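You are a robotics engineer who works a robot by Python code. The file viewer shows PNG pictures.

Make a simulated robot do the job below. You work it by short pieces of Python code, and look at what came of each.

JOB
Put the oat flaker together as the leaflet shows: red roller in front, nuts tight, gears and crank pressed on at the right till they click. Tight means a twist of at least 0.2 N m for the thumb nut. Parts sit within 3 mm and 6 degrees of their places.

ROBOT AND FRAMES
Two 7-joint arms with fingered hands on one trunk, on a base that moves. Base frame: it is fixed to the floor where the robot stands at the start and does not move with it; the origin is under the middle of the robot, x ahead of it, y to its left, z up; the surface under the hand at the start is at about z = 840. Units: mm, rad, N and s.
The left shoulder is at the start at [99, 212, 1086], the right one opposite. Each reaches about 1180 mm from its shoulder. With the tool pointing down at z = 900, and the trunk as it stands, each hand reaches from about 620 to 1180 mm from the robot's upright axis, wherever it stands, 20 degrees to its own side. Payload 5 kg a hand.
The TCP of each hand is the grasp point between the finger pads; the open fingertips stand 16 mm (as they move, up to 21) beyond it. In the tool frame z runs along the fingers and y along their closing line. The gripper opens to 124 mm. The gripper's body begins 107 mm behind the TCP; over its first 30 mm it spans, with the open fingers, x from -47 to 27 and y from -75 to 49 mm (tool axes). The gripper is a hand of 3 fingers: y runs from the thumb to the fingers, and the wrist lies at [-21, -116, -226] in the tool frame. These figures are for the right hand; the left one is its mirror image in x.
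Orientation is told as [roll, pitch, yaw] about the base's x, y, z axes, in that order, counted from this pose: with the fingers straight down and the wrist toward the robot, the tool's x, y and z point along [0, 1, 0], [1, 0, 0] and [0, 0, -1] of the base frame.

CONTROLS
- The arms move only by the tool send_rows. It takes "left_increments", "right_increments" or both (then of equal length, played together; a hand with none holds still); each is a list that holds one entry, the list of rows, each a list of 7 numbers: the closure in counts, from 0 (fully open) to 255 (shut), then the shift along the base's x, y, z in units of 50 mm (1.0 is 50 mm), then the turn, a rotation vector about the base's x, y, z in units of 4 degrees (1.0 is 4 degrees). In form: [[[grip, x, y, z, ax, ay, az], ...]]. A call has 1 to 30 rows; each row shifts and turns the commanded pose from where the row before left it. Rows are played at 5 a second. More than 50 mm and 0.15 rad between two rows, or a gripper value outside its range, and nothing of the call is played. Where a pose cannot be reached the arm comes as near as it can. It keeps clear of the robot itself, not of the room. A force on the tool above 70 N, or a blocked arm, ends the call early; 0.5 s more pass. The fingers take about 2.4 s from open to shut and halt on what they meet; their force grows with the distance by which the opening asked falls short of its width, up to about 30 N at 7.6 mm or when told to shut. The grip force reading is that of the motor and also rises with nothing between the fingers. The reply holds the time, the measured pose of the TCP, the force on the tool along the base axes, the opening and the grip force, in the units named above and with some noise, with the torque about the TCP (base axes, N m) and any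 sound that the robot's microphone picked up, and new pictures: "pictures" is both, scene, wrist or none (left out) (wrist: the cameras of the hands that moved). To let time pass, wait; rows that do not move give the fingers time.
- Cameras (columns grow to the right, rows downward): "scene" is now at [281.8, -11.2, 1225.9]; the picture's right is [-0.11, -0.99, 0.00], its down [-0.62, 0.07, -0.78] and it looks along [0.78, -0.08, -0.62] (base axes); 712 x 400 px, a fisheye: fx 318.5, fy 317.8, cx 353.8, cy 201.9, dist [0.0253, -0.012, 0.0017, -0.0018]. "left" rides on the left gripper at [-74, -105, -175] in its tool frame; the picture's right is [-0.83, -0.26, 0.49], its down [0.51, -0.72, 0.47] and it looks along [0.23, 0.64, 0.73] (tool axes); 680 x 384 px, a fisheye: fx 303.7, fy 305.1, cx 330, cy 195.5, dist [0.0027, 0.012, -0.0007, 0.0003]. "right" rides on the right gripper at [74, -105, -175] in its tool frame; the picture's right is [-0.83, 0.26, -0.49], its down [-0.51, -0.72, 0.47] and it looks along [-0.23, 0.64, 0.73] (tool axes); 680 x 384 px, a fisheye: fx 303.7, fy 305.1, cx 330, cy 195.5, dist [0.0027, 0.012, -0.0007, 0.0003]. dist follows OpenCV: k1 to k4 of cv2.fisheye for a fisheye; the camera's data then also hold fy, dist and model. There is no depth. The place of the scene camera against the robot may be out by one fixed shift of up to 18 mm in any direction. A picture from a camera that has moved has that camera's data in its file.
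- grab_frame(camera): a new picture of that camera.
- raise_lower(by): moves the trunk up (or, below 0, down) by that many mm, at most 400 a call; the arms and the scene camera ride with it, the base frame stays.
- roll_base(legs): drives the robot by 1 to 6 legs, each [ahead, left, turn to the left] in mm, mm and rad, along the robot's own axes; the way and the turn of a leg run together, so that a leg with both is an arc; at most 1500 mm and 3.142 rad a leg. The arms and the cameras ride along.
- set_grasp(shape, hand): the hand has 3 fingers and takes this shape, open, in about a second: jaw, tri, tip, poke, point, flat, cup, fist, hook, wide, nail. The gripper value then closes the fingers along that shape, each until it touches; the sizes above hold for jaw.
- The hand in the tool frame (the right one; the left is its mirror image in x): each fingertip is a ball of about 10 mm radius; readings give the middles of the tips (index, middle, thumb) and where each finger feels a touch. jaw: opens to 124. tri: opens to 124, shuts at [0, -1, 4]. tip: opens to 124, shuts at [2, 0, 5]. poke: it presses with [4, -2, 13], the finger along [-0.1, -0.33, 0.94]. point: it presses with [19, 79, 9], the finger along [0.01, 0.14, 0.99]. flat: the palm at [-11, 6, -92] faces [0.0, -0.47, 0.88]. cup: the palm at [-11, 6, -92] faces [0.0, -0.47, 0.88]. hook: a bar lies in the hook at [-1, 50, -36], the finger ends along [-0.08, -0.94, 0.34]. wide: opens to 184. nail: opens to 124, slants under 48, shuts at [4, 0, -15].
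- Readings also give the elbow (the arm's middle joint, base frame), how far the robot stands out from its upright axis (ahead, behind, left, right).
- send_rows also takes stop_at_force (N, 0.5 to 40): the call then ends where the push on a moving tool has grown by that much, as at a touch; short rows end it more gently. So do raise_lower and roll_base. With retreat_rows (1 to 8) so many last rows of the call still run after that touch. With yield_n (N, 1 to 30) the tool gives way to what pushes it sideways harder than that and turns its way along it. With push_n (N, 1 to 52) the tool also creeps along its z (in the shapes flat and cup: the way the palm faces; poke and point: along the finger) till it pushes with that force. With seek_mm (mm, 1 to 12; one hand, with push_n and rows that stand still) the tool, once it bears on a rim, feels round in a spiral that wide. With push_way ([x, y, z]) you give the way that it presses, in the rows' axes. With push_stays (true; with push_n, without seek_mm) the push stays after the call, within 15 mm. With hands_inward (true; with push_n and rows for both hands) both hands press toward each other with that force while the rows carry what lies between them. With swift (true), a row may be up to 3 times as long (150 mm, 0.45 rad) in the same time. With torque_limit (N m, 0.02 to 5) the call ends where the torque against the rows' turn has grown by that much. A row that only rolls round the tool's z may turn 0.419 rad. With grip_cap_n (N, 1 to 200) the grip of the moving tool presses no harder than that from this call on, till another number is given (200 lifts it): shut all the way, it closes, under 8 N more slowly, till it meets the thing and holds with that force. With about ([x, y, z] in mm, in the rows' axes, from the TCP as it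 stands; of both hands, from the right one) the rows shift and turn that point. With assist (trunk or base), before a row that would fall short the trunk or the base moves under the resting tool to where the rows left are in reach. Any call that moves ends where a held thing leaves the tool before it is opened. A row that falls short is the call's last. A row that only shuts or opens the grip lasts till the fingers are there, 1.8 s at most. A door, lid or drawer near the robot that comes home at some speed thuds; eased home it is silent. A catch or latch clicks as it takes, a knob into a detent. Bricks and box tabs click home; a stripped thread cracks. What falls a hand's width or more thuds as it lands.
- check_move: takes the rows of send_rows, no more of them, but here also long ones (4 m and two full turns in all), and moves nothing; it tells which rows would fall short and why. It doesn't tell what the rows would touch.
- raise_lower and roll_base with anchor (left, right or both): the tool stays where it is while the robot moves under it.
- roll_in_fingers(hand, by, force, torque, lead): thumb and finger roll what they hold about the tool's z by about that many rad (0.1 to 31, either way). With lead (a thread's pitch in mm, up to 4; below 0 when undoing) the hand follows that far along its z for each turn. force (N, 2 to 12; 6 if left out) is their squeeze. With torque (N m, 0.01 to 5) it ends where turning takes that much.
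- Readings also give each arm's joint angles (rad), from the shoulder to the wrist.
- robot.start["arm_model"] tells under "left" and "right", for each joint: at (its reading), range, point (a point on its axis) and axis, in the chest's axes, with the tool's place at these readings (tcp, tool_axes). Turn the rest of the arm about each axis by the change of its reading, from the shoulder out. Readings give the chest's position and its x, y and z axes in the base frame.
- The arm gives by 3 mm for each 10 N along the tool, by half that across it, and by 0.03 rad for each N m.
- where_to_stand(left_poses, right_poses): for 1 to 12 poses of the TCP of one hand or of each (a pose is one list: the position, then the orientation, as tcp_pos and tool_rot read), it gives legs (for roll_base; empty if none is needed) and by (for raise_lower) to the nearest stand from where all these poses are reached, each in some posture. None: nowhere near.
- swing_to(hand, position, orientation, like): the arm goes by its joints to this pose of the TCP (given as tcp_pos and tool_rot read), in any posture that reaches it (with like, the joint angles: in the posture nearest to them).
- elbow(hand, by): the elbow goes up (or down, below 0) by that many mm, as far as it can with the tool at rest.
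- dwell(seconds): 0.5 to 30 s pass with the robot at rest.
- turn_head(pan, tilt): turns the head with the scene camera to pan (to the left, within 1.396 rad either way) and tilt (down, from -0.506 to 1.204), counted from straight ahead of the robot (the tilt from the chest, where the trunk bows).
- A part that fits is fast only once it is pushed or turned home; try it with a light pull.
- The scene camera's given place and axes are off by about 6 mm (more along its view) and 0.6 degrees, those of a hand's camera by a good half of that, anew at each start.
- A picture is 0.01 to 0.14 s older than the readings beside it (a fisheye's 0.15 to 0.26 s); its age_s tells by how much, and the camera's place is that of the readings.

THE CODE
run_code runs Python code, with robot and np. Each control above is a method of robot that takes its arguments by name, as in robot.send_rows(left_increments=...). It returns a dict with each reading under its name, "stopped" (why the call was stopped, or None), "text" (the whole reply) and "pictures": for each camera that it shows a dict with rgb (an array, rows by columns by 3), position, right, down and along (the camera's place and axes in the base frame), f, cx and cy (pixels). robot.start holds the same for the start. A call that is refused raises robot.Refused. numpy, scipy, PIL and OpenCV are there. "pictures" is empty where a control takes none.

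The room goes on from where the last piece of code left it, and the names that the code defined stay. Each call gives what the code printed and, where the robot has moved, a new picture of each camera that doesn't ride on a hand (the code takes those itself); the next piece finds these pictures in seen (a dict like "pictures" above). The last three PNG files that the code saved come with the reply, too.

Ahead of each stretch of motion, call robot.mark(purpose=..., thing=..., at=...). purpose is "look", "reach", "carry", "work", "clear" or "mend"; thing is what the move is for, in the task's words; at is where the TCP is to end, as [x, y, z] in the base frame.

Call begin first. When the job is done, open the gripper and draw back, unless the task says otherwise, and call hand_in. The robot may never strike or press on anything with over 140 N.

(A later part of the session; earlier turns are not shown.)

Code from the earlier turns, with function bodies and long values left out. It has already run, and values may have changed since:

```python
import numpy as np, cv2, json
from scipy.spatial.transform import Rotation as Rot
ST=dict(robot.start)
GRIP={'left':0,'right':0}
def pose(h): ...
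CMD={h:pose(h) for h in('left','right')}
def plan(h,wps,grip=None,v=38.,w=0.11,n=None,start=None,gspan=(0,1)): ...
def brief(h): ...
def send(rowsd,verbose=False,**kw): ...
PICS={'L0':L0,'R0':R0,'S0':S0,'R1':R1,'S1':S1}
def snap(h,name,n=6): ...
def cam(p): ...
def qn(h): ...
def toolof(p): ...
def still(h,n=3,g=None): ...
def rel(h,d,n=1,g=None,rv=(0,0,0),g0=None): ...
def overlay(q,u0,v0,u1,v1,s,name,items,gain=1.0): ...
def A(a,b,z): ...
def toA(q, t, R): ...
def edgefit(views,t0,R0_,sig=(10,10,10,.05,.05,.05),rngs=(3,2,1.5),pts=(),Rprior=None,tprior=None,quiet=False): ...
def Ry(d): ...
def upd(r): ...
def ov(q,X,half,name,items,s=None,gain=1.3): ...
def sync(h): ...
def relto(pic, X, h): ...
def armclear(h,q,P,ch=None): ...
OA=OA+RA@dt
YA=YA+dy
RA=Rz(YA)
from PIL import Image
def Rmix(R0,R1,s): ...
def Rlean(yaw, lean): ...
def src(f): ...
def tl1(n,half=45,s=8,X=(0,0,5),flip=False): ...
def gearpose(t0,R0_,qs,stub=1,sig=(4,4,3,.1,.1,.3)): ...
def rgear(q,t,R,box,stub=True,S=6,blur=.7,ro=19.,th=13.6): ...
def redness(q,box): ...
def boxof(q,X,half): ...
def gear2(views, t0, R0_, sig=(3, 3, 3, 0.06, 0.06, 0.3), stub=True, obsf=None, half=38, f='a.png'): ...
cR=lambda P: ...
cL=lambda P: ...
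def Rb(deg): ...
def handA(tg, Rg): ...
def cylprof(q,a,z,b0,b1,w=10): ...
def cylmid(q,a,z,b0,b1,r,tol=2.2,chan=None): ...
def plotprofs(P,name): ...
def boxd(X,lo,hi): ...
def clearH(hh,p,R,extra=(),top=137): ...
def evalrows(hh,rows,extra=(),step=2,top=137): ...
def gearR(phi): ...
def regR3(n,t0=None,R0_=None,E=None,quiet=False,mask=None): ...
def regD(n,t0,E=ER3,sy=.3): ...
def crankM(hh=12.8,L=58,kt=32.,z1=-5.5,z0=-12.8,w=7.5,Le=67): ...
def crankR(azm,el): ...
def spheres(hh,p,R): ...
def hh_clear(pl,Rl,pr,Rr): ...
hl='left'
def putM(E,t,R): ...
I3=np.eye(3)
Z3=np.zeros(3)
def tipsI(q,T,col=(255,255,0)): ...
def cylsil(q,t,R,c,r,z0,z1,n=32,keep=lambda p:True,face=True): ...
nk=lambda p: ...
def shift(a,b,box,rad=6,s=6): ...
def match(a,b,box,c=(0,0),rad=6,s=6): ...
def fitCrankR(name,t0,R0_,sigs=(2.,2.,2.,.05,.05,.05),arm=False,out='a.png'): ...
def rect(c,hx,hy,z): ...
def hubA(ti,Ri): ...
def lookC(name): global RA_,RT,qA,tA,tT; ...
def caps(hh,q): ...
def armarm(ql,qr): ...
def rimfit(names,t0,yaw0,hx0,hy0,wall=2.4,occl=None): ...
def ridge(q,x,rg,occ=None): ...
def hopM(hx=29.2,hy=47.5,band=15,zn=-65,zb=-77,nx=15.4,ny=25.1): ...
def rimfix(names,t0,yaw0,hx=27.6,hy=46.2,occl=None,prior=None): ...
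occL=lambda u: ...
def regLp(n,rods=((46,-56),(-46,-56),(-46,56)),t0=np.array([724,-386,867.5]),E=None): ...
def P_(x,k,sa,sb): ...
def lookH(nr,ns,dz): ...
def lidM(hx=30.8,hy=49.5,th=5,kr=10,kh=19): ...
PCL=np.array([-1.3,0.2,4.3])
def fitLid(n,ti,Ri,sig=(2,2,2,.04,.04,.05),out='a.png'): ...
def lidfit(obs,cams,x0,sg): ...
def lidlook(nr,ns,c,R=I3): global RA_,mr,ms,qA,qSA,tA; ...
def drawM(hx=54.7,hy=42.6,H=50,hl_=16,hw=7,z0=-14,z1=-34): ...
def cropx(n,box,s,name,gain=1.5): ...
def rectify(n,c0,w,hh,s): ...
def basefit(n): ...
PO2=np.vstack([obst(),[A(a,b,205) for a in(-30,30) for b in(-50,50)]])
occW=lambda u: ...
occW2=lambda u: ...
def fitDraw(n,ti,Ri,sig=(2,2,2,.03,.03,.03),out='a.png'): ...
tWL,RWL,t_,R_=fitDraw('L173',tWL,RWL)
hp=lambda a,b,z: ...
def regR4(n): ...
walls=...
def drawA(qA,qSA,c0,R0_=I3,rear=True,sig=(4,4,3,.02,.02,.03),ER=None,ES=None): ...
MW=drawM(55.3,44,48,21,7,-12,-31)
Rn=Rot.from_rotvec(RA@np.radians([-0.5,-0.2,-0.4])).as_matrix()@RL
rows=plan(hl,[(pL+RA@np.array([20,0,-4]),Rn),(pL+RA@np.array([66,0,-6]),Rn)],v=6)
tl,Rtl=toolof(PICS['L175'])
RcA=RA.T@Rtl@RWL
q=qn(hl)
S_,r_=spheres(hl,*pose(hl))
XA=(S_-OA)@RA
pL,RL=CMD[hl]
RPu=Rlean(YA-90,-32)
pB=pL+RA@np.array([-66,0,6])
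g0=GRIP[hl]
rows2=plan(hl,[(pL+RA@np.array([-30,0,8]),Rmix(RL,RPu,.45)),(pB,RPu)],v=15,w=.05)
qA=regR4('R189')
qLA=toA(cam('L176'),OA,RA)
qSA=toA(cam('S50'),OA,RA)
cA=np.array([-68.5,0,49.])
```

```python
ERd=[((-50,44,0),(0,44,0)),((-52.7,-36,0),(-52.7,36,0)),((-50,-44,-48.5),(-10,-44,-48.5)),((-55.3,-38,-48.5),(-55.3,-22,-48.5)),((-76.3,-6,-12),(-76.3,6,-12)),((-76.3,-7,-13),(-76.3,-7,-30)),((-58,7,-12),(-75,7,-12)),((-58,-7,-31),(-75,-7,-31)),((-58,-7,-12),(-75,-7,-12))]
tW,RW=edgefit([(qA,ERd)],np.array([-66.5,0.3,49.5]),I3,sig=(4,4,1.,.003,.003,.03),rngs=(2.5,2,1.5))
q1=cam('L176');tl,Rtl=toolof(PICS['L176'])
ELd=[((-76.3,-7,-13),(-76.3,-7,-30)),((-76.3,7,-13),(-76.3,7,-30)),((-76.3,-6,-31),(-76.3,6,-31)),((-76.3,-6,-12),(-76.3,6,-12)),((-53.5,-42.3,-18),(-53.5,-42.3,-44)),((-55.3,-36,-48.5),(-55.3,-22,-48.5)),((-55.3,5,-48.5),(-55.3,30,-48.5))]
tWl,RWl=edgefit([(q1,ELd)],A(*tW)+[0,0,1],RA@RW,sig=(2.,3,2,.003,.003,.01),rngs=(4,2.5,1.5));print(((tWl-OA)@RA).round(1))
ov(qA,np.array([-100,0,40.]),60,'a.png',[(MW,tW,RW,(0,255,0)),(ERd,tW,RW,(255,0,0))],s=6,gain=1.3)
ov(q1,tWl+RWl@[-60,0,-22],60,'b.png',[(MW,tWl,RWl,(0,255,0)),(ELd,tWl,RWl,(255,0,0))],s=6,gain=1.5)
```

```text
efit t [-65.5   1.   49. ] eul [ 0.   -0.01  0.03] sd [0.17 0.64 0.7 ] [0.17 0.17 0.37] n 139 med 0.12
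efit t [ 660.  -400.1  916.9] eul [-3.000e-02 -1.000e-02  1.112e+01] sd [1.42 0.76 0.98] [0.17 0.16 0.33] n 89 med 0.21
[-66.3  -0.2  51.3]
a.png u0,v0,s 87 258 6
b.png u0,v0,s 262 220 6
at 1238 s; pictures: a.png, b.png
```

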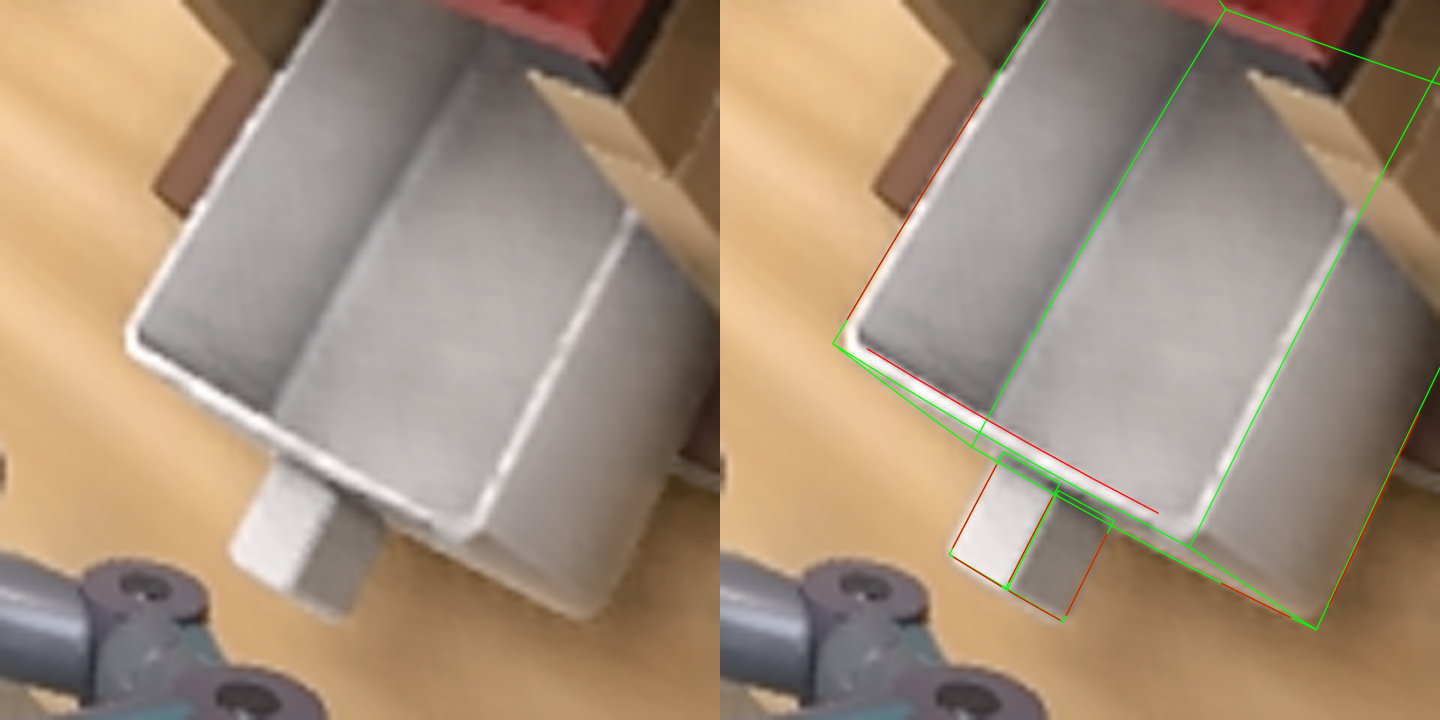

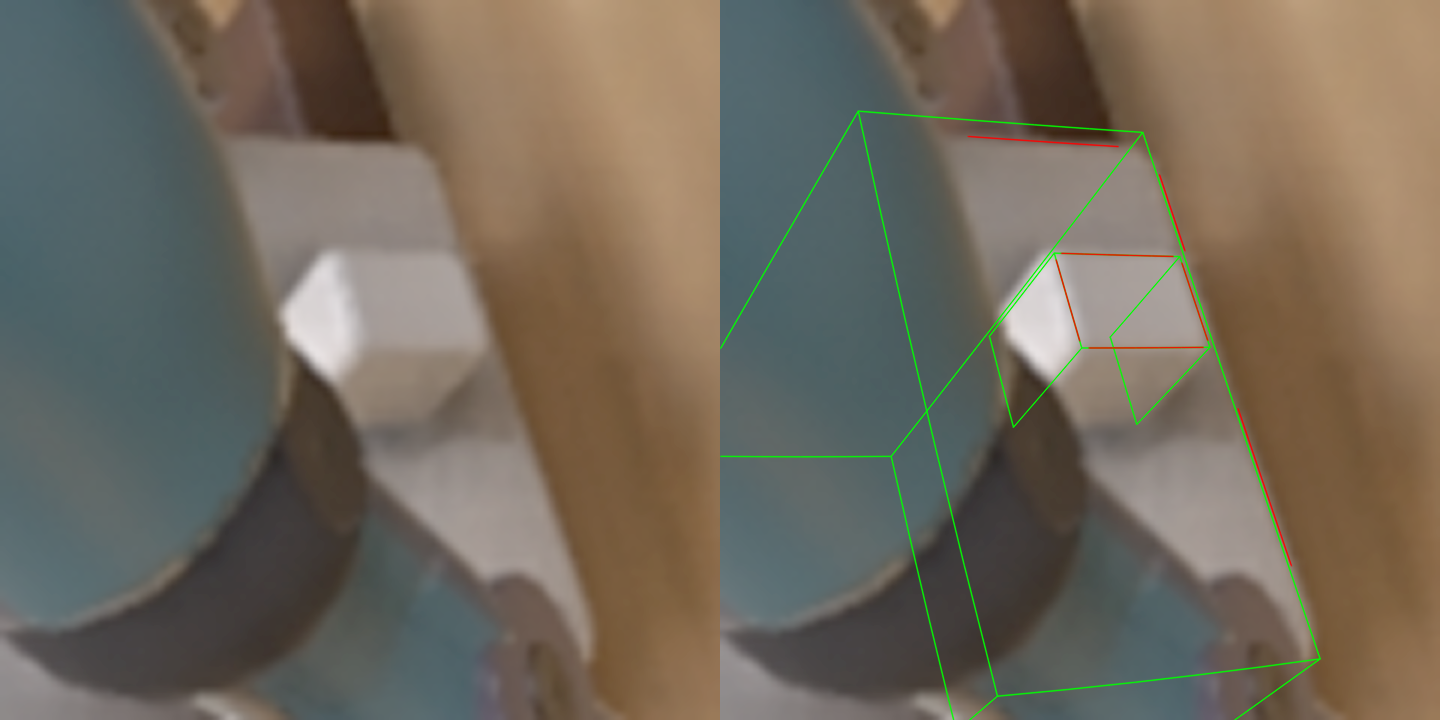

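```python
CMD[hl]=sync(hl)
pG=relto(PICS['L176'],tWl+RWl@np.array([-68.7,0.2,-20.5]),hl)-RPu@PCL;print(((pG-OA)@RA).round(1))
robot.mark(purpose='reach',thing='drawer',at=pG.round().tolist())
r=send({hl:plan(hl,[(pG-8*RPu[:,2],RPu),(pG,RPu)],grip=190,n=11,gspan=(0,.85))},stop_at_force=3)
snap('left','L177');snap('right','R190')
qA=regR4('R190');tl,Rtl=toolof(PICS['L177']);T=[tl+Rtl@np.array(x) for x in ST['left_fingertips']];print([np.round(RWl.T@(x-tWl),1) for x in T])
ov(qA,np.array([-125,0,30.]),45,'a.png',[(MW,tW,RW,(0,255,0))]+tipsI(qA,[RW@(RWl.T@(x-tWl))+tW for x in T]),s=8,gain=1.3)
q1=cam('L177');ov(q1,tWl+RWl@[-68,0,-22],60,'b.png',[(MW,tWl,RWl,(0,255,0))]+tipsI(q1,T),s=6,gain=1.5)
```

```text
[-136.7   -0.2   35.1]
DEV left [-3.3  0.8  0.3] 0.008
  >> ["left joints allow a turn about the tool's z of: [1.571, -1.396]"]
left: t=1240.8 pos=[587.6, -413.0, 901.0] rpy=[32.2, -0.3, -78.6] F=[0.3, 0.9, -1.0] T=[0.04, -0.01, -0.01] open=35.2 gf=6.4
efit t [ 723.6 -387.5  866.1] eul [-0.23 -0.08 11.52] sd [0.37 0.3  0.57] [0.11 0.12 0.13] n 322 med 0.12
[array([-70.5, -24.7, -20.9]), array([-92.1,   5.4,  39.5]), array([-70.7,  26.8, -19. ])]
a.png u0,v0,s 96 294 8
b.png u0,v0,s 269 200 6
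at 1241 s; pictures: scene, a.png, b.png
```

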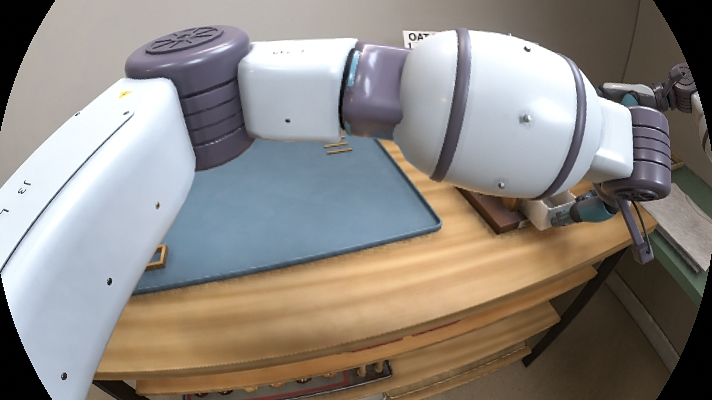

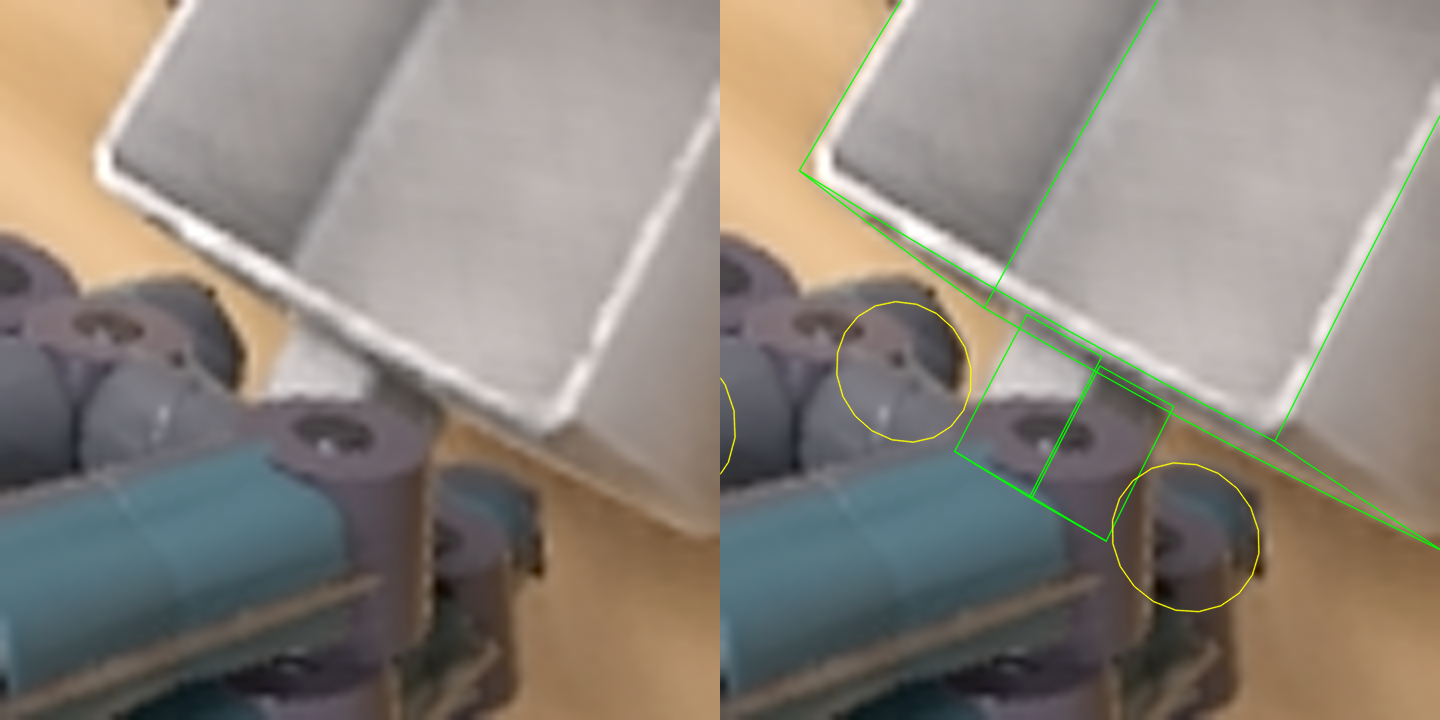

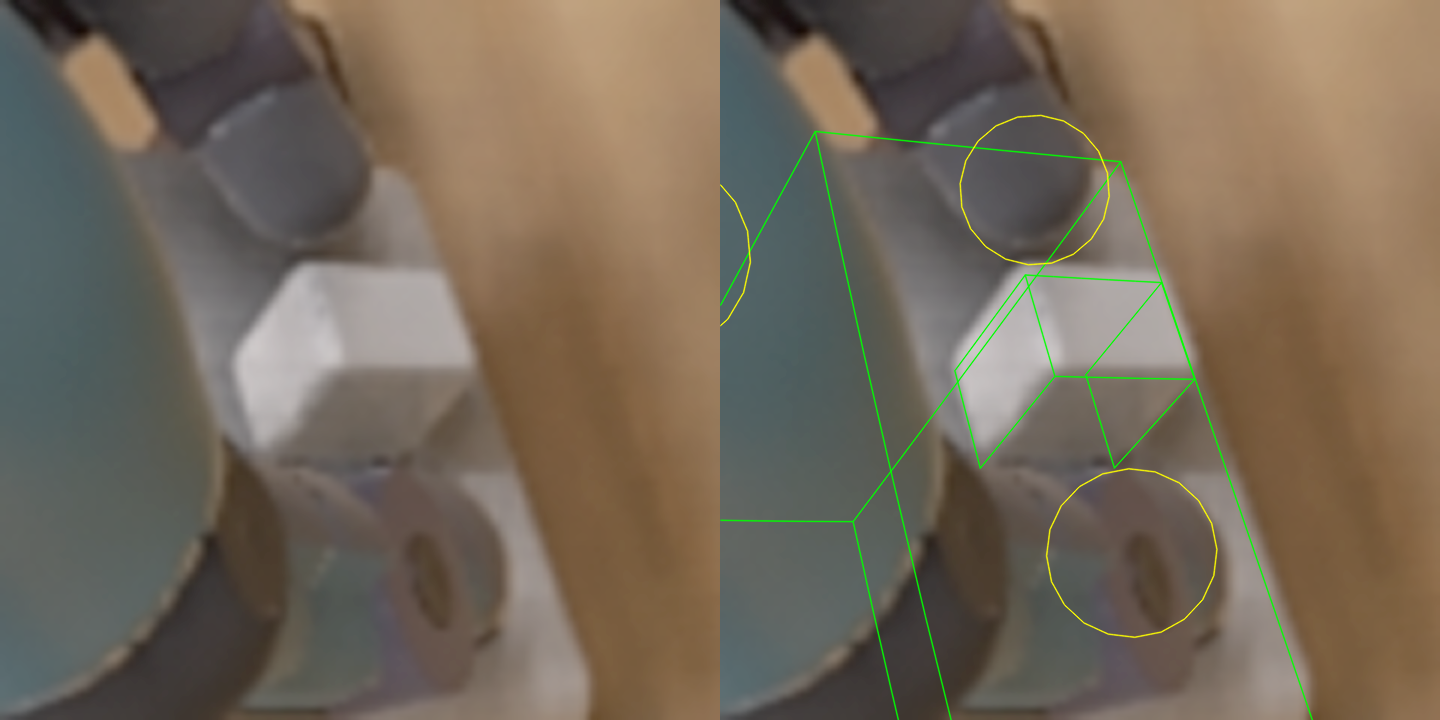

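```python
r=send({hl:rel(hl,RA@np.array([0,-1.,0]),1,g=215)+still(hl,3,g=255)},grip_cap_n=8)
print(ST['left_fingertips'],ST.get('left_touch'))
CMD[hl]=sync(hl);pL,RL=CMD[hl]
robot.mark(purpose='work',thing='drawer',at=(pL+RA@np.array([66,0,0])).round().tolist())
if 3<ST['left_opening']<20:
    r=send({hl:plan(hl,[(pL+RA@np.array([60,-0.3,0]),RL)],v=6)},stop_at_force=4)
print(RA.T@(pose(hl)[0]-pL),ST['left_fingertips'],ST.get('left_touch'))
snap('left','L178');snap('right','R191');snap('scene','S51')
qA=regR4('R191');qLA=toA(cam('L178'),OA,RA);qSA=toA(cam('S51'),OA,RA)
cA=np.array([-5.5,0.3,49.])
ov(qA,np.array([-65,0,35.]),55,'a.png',[(MW,cA,I3,(0,255,0)),(walls,Z3,I3,(0,255,255))],s=6,gain=1.5)
overlay(qLA,160,170,440,384,5,'b.png',[(MW,cA+[0,0,2],I3,(0,255,0)),(walls,np.array([0,0,2.]),I3,(0,255,255))],1.8)
ov(qSA,np.array([-60,0,30.]),40,'c.png',[(MW,cA,I3,(0,255,0)),(walls,Z3,I3,(0,255,255))],s=9,gain=1.5)
```

```text
>> ["left joints allow a turn about the tool's z of: [1.571, -1.396]"]
left: t=1243.0 pos=[589.7, -414.2, 900.9] rpy=[32.1, -0.2, -78.8] F=[-0.5, -0.1, 0.1] T=[-0.03, 0.03, -0.02] open=10.0 gf=7.7
[[-3.1, 12.8, 5.5], [13.6, -3.8, -68.7], [0.2, -19.6, 3.8]] [[-2.4, 6.2, 4.9], None, [0.5, -10.1, 2.2]]
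  >> ["left joints allow a turn about the tool's z of: [1.571, -1.571]"]
left: t=1246.2 pos=[649.1, -403.1, 901.2] rpy=[32.1, -0.2, -78.8] F=[0.4, 0.6, 1.0] T=[-0.01, -0.02, -0.02] open=10.0 gf=8.1
[59.80674524 -1.01771754  0.31769967] [[-3.1, 12.8, 5.5], [12.5, -3.1, -70.8], [0.2, -19.6, 3.8]] [[-3.1, 6.1, 6.2], None, [0.0, -9.6, 3.7]]
efit t [ 723.5 -387.5  866.9] eul [-0.04 -0.07 11.48] sd [0.39 0.32 0.59] [0.11 0.12 0.14] n 342 med 0.12
a.png u0,v0,s 109 237 6
c.png u0,v0,s 499 153 9
at 1246 s; pictures: scene, a.png, b.png, c.png
```

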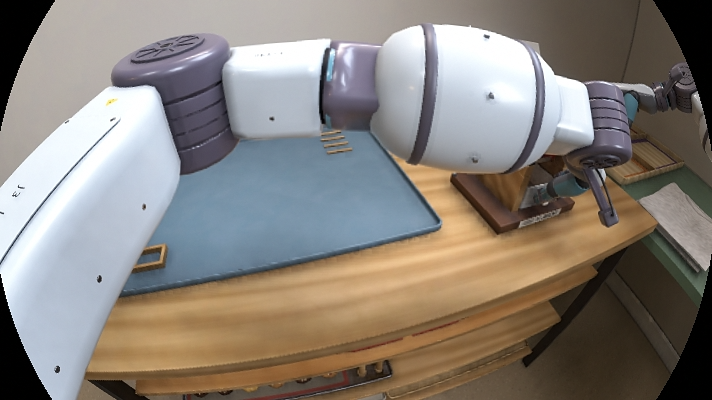

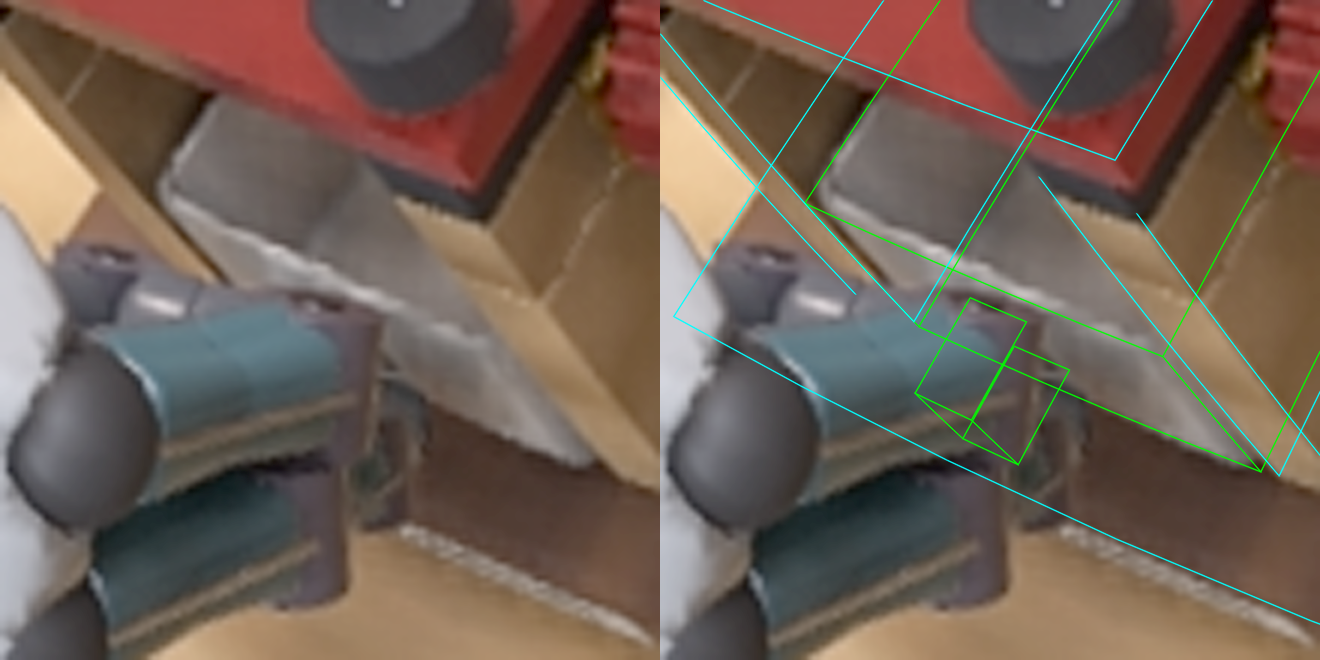

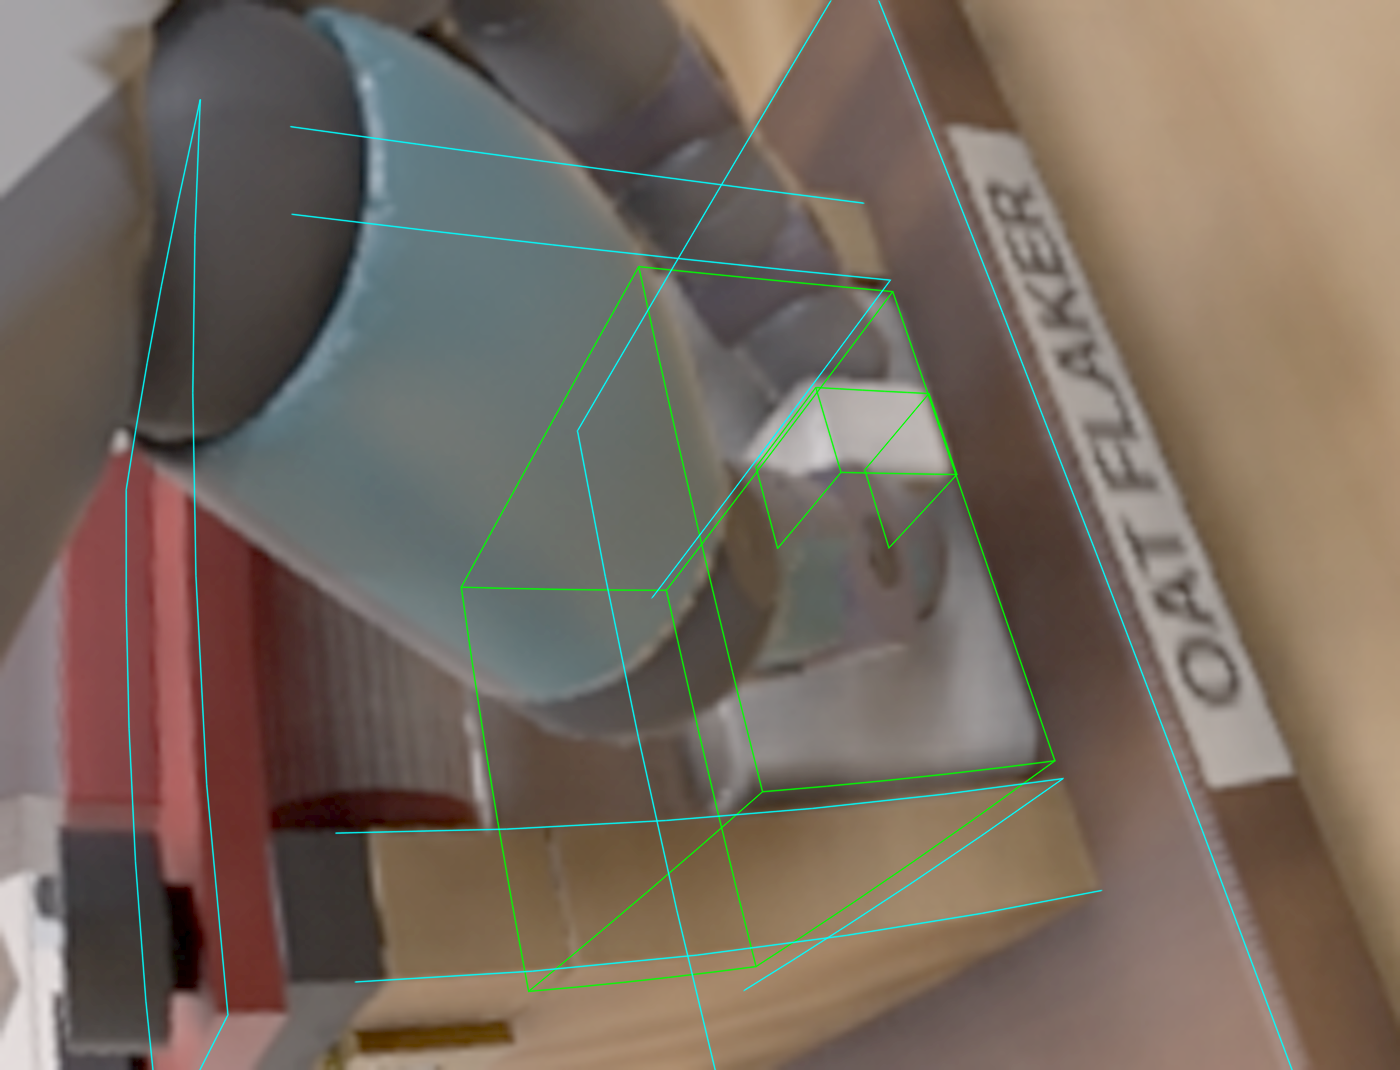

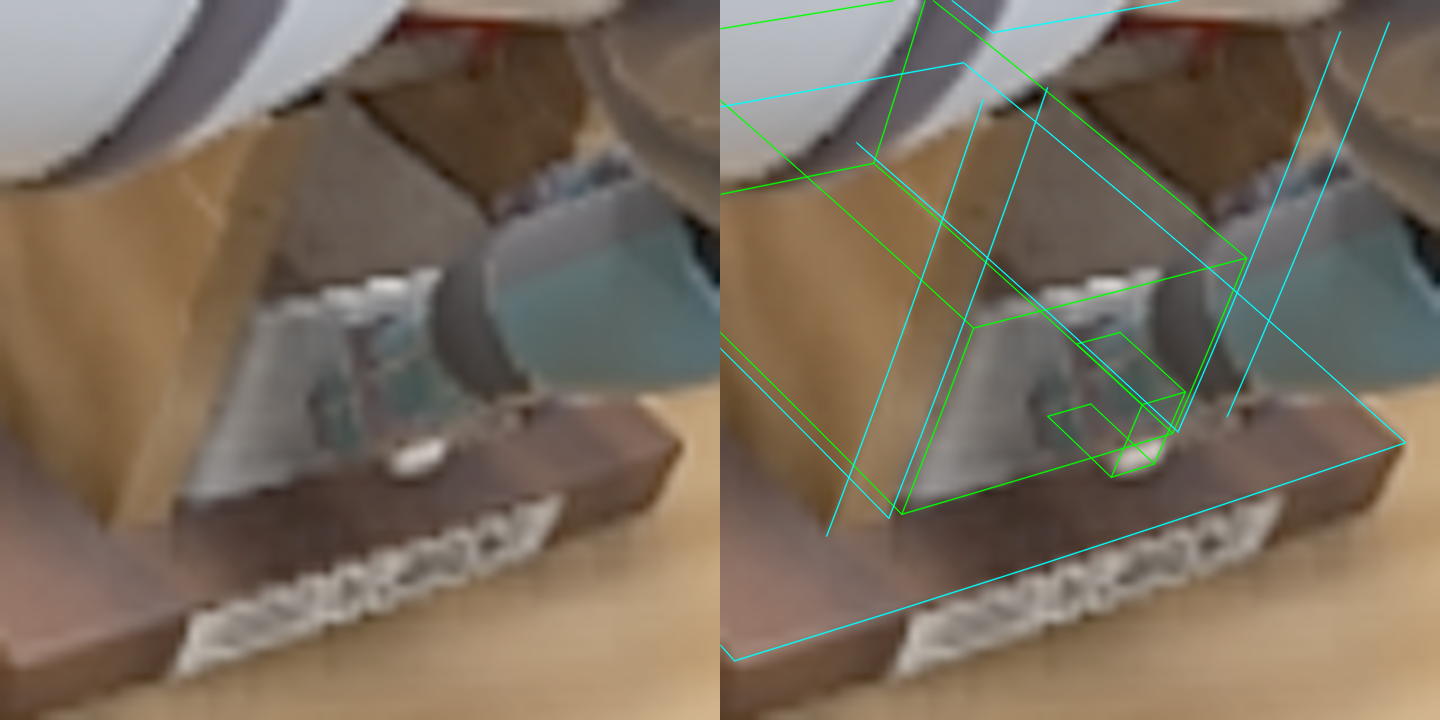

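```python
def measW(nl,nr,c0):
    qA=regR4(nr)
    ER=[((-52.7,8,0),(-52.7,36,0)),((-55.3,-38,-48.7),(-55.3,-18,-48.7)),((-50,44,0),(-35,44,0))]
    t,R=edgefit([(qA,ER)],np.array(c0),I3,sig=(3,3,.3,.002,.002,.01),rngs=(2.5,2,1.5))
    qq=cam(nl);EA=[((-60,47,2),(-60,47,95)),((-60,65,2),(-60,65,95)),((-60,49,0),(-60,63,0)),((-83.7,-90,0),(-83.7,100,0)),((-80,-108.7,0),(-50,-108.7,0)),((-60,-63,0),(-60,-50,0)),((-59.8,0,111.7),(-59.8,66,111.7))]
    tl_,Rl_=edgefit([(qq,EA)],OA+[0,0,2],RA,sig=(3,3,3,.005,.005,.006),rngs=(3,2,1.5));qL_=toA(qq,tl_,Rl_)
    EL=[((-55.3,8,-48.7),(-55.3,38,-48.7)),((-55.3,-38,-48.7),(-55.3,-18,-48.7)),((-76.3,-7.5,-13),(-76.3,-7.5,-30)),((55.3,14,0),(55.3,30,0))]
    t2,R2=edgefit([(qL_,EL)],np.array(c0),I3,sig=(3,3,.3,.002,.002,.01),rngs=(2.5,2,1.5))
    t3,R3=edgefit([(qA,ER),(qL_,EL)],np.array(c0),I3,sig=(3,3,.7,.002,.002,.02),rngs=(2.5,2,1.5))
    ov(qA,np.array([-60,0,35.]),55,'a.png',[(MW,t3,R3,(0,255,0)),(walls,Z3,I3,(0,255,255)),(ER,t3,R3,(255,0,0))],s=6,gain=1.5)
    overlay(qL_,220,170,440,384,5,'b.png',[(MW,t3,R3,(0,255,0)),(walls,Z3,I3,(0,255,255)),(EL,t3,R3,(255,0,0))],1.8)
    return t3,R3
t3,R3=measW('L178','R191',[-4.5,0.3,48.9])
```

```text
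efit t [ 723.5 -387.5  866.9] eul [-0.04 -0.07 11.48] sd [0.39 0.32 0.59] [0.11 0.12 0.14] n 342 med 0.12
efit t [-5.3  0.  48.9] eul [ 0.    0.02 -0.44] sd [0.32 0.73 0.3 ] [0.11 0.11 0.44] n 36 med 0.19
efit t [ 724.2 -387.9  868.7] eul [ 0.06 -0.02 10.48] sd [0.37 0.31 0.39] [0.09 0.25 0.21] n 347 med 0.19
efit t [-3.8 -1.3 48.9] eul [ 0.01  0.   -0.13] sd [0.43 0.58 0.3 ] [0.11 0.11 0.38] n 56 med 0.09
efit t [-5.2 -0.9 49.9] eul [-0.01  0.02 -0.6 ] sd [0.3  0.5  0.27] [0.11 0.11 0.41] n 87 med 0.14
a.png u0,v0,s 111 233 6
at 1246 s; pictures: a.png, b.png
```

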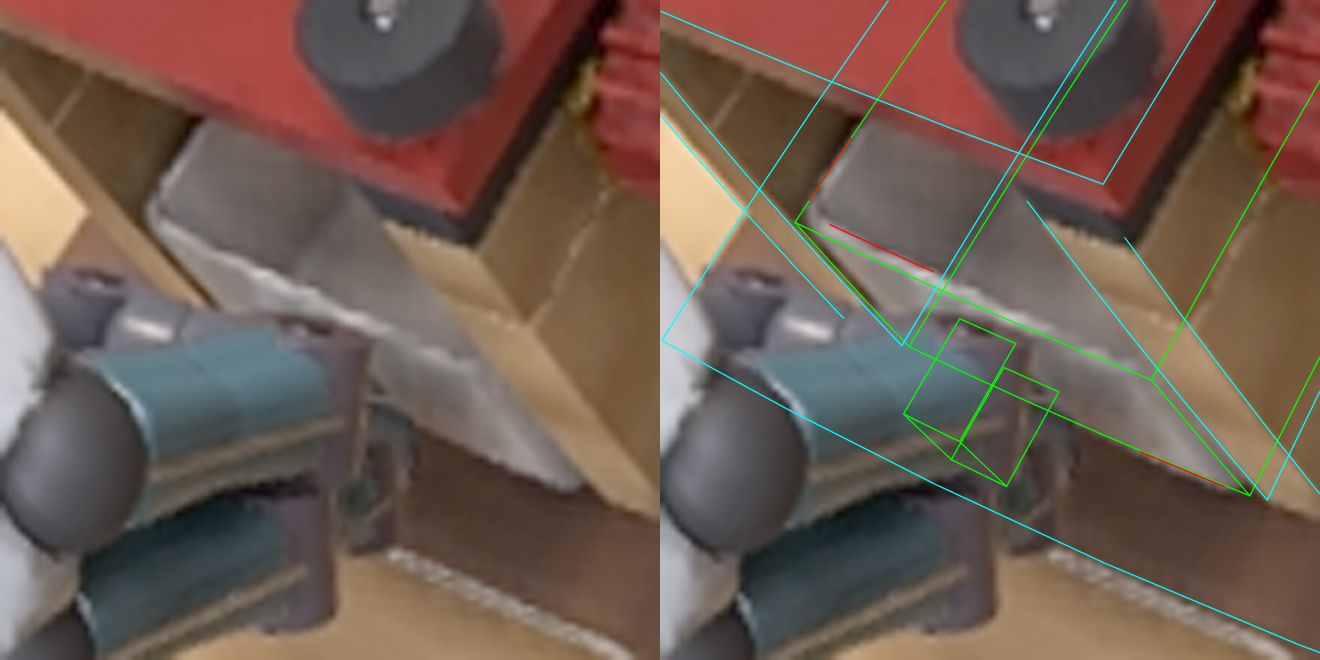

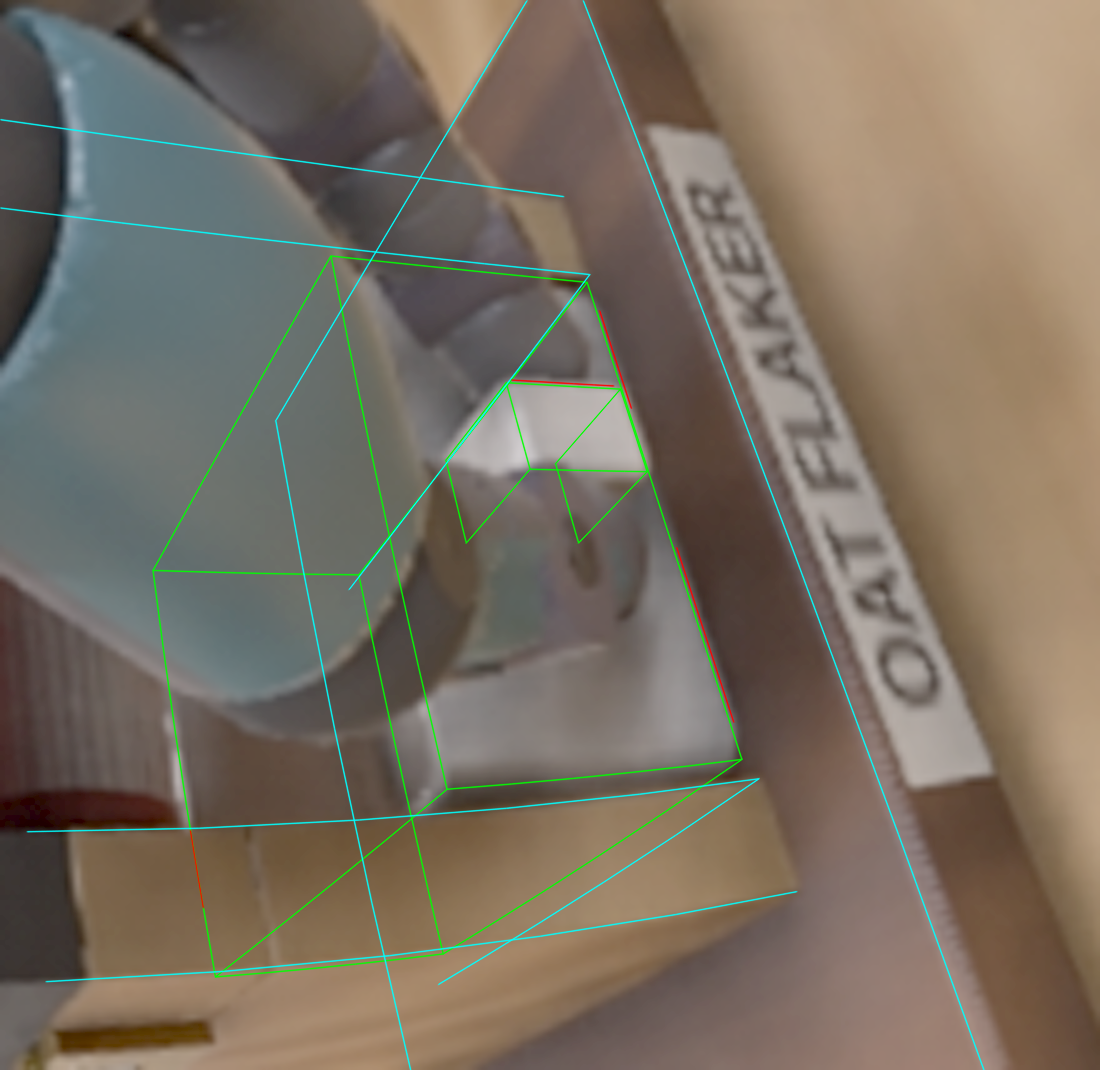

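```python
pL2=pose(hl)[0].copy()
r=send({hl:rel(hl,RA@np.array([6.2,0.4,0.2]),4)+still(hl,2)},stop_at_force=2.5)
print(RA.T@(pose(hl)[0]-pL2),ST['left_fingertips'],ST.get('left_touch'))
snap('left','L179');snap('right','R192')
t3,R3=measW('L179','R192',[1,-0.4,49.3])
```

```text
>> ["left joints allow a turn about the tool's z of: [1.571, -1.571]", "stopped in row 4 (left hand): the force on the tool changed by as much as was asked; the commanded pose now lies on the row's line, as far along as the tool got"]
STOPPED stopped in row 4 (left hand): the force on the tool changed by as much as was asked; the commanded pose now lies on the row's line, as far along as the tool got
left: t=1247.5 pos=[652.4, -403.0, 900.3] rpy=[32.3, -0.1, -78.7] F=[0.3, 0.1, -0.2] T=[-0.01, 0.01, -0.03] open=9.9 gf=7.9
[ 3.25682857 -0.54135726 -0.9       ] [[-3.1, 12.8, 5.5], [12.5, -3.1, -70.8], [0.2, -17.8, 4.0]] [[-2.3, 6.1, 6.2], None, [-0.9, -9.5, 2.6]]
efit t [ 723.5 -387.3  866.5] eul [-0.19 -0.07 11.49] sd [0.4  0.33 0.7 ] [0.13 0.13 0.13] n 347 med 0.14
efit t [-0.9  0.4 49.3] eul [ 0.01  0.02 -0.4 ] sd [0.3  0.74 0.3 ] [0.11 0.11 0.43] n 36 med 0.15
efit t [ 725.  -386.5  866.5] eul [ 0.08  0.   11.09] sd [0.28 0.29 0.37] [0.08 0.25 0.21] n 358 med 0.17
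efit t [-1.2 -0.9 49.3] eul [ 0.02 -0.   -0.34] sd [0.43 0.59 0.3 ] [0.11 0.11 0.39] n 56 med 0.1
efit t [-1.1 -1.1 49.2] eul [ 0.01  0.01 -0.5 ] sd [0.33 0.58 0.33] [0.11 0.11 0.38] n 86 med 0.13
a.png u0,v0,s 111 234 6
at 1248 s; pictures: scene, a.png, b.png
```

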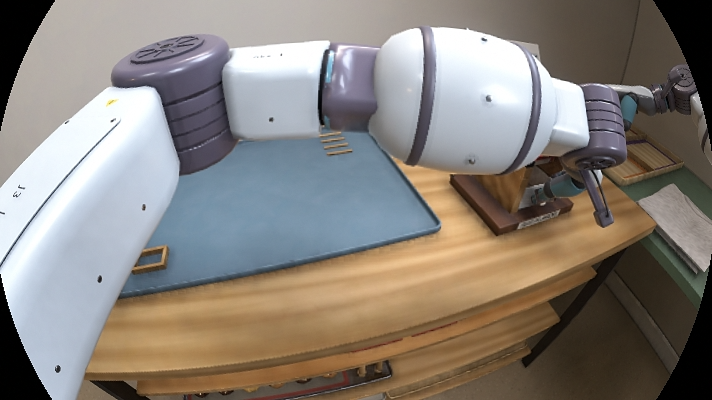

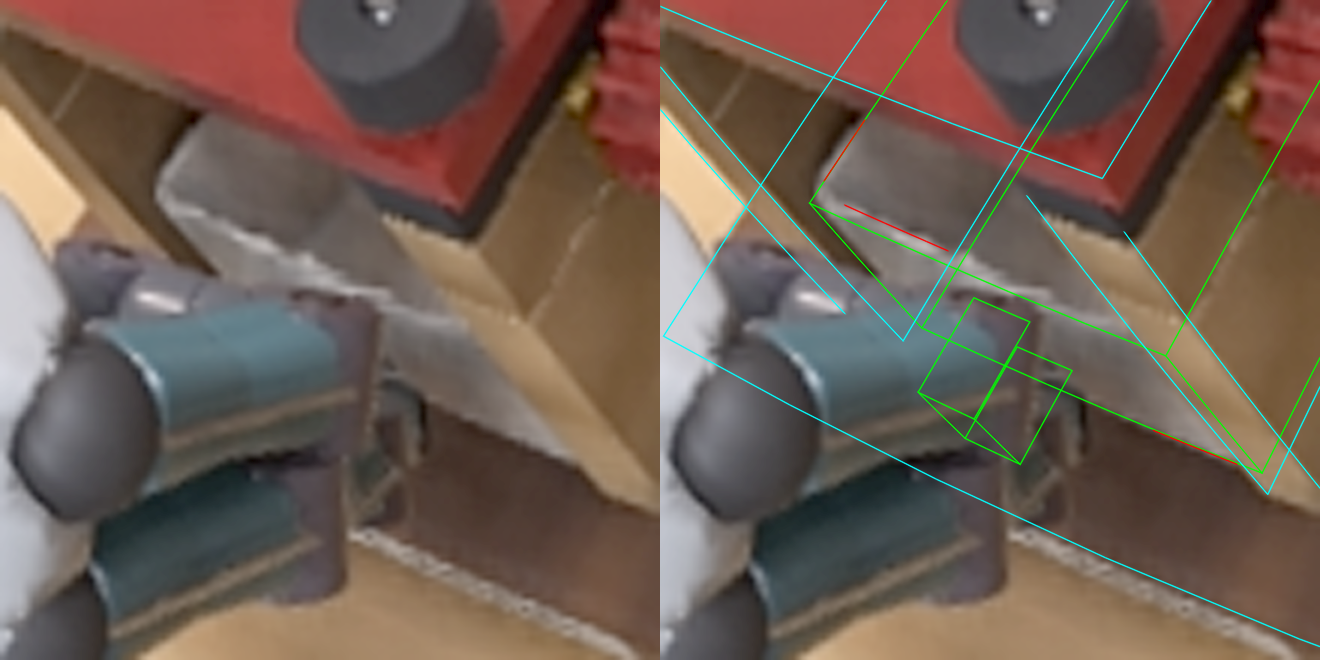

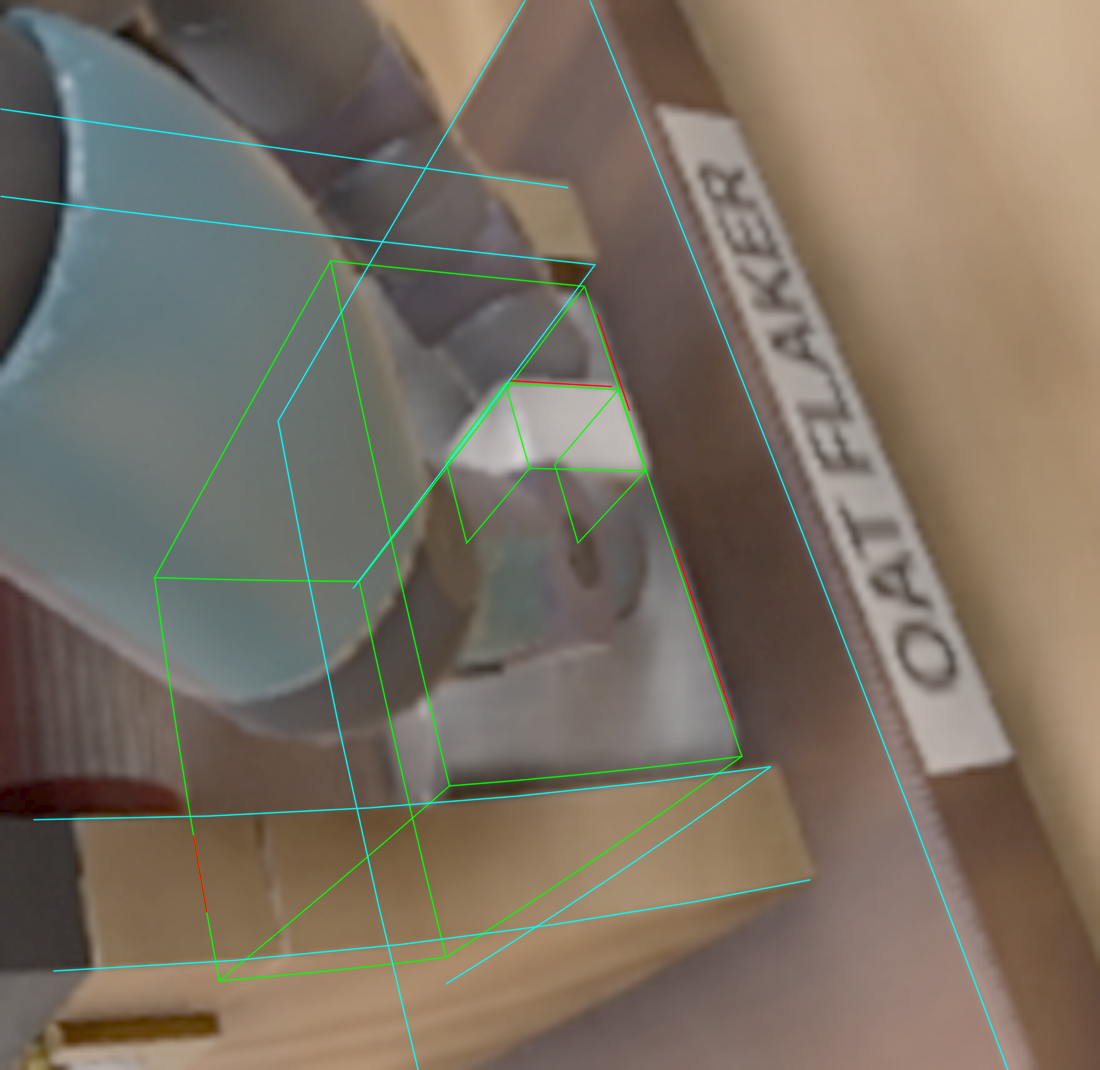

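```python
CMD[hl]=sync(hl);pL2=CMD[hl][0].copy()
r=send({hl:rel(hl,RA@np.array([2.6,0.3,0.3]),3)+still(hl,3)},stop_at_force=5)
print(RA.T@(pose(hl)[0]-pL2),RA.T@np.array(ST['left_force']),ST['left_fingertips'],ST.get('left_touch'))
snap('left','L180');snap('right','R193')
t3,R3=measW('L180','R193',[0.3,-0.4,49.3])
```

```text
>> ["left joints allow a turn about the tool's z of: [1.571, -1.571]"]
left: t=1249.0 pos=[654.1, -400.9, 900.6] rpy=[32.1, -0.2, -78.7] F=[0.7, 0.4, 0.2] T=[0.0, 0.01, -0.01] open=11.4 gf=8.2
[1.75720687 0.90158237 0.12105041] [0.76424254 0.25677488 0.2       ] [[-3.1, 12.8, 5.5], [12.5, -3.1, -70.8], [-1.6, -18.9, 2.7]] [[-3.2, 5.5, 5.5], None, [-0.8, -9.9, 2.7]]
efit t [ 723.6 -387.4  866.6] eul [-0.1  -0.06 11.49] sd [0.4  0.32 0.59] [0.11 0.12 0.14] n 350 med 0.13
efit t [ 0.2  1.3 49.3] eul [-0.   -0.01  0.12] sd [0.31 0.76 0.3 ] [0.11 0.11 0.44] n 36 med 0.15
efit t [ 725.2 -386.9  867.1] eul [ 0.29 -0.02 10.52] sd [0.3  0.28 0.38] [0.08 0.25 0.19] n 386 med 0.15
efit t [ 0.2  0.6 49.3] eul [-0.02 -0.    0.39] sd [0.44 0.59 0.3 ] [0.11 0.11 0.4 ] n 56 med 0.1
efit t [-0.   1.2 49.5] eul [-0.    0.01  0.69] sd [0.3  0.5  0.29] [0.11 0.11 0.37] n 86 med 0.13
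a.png u0,v0,s 111 233 6
at 1249 s; pictures: scene, a.png, b.png
```

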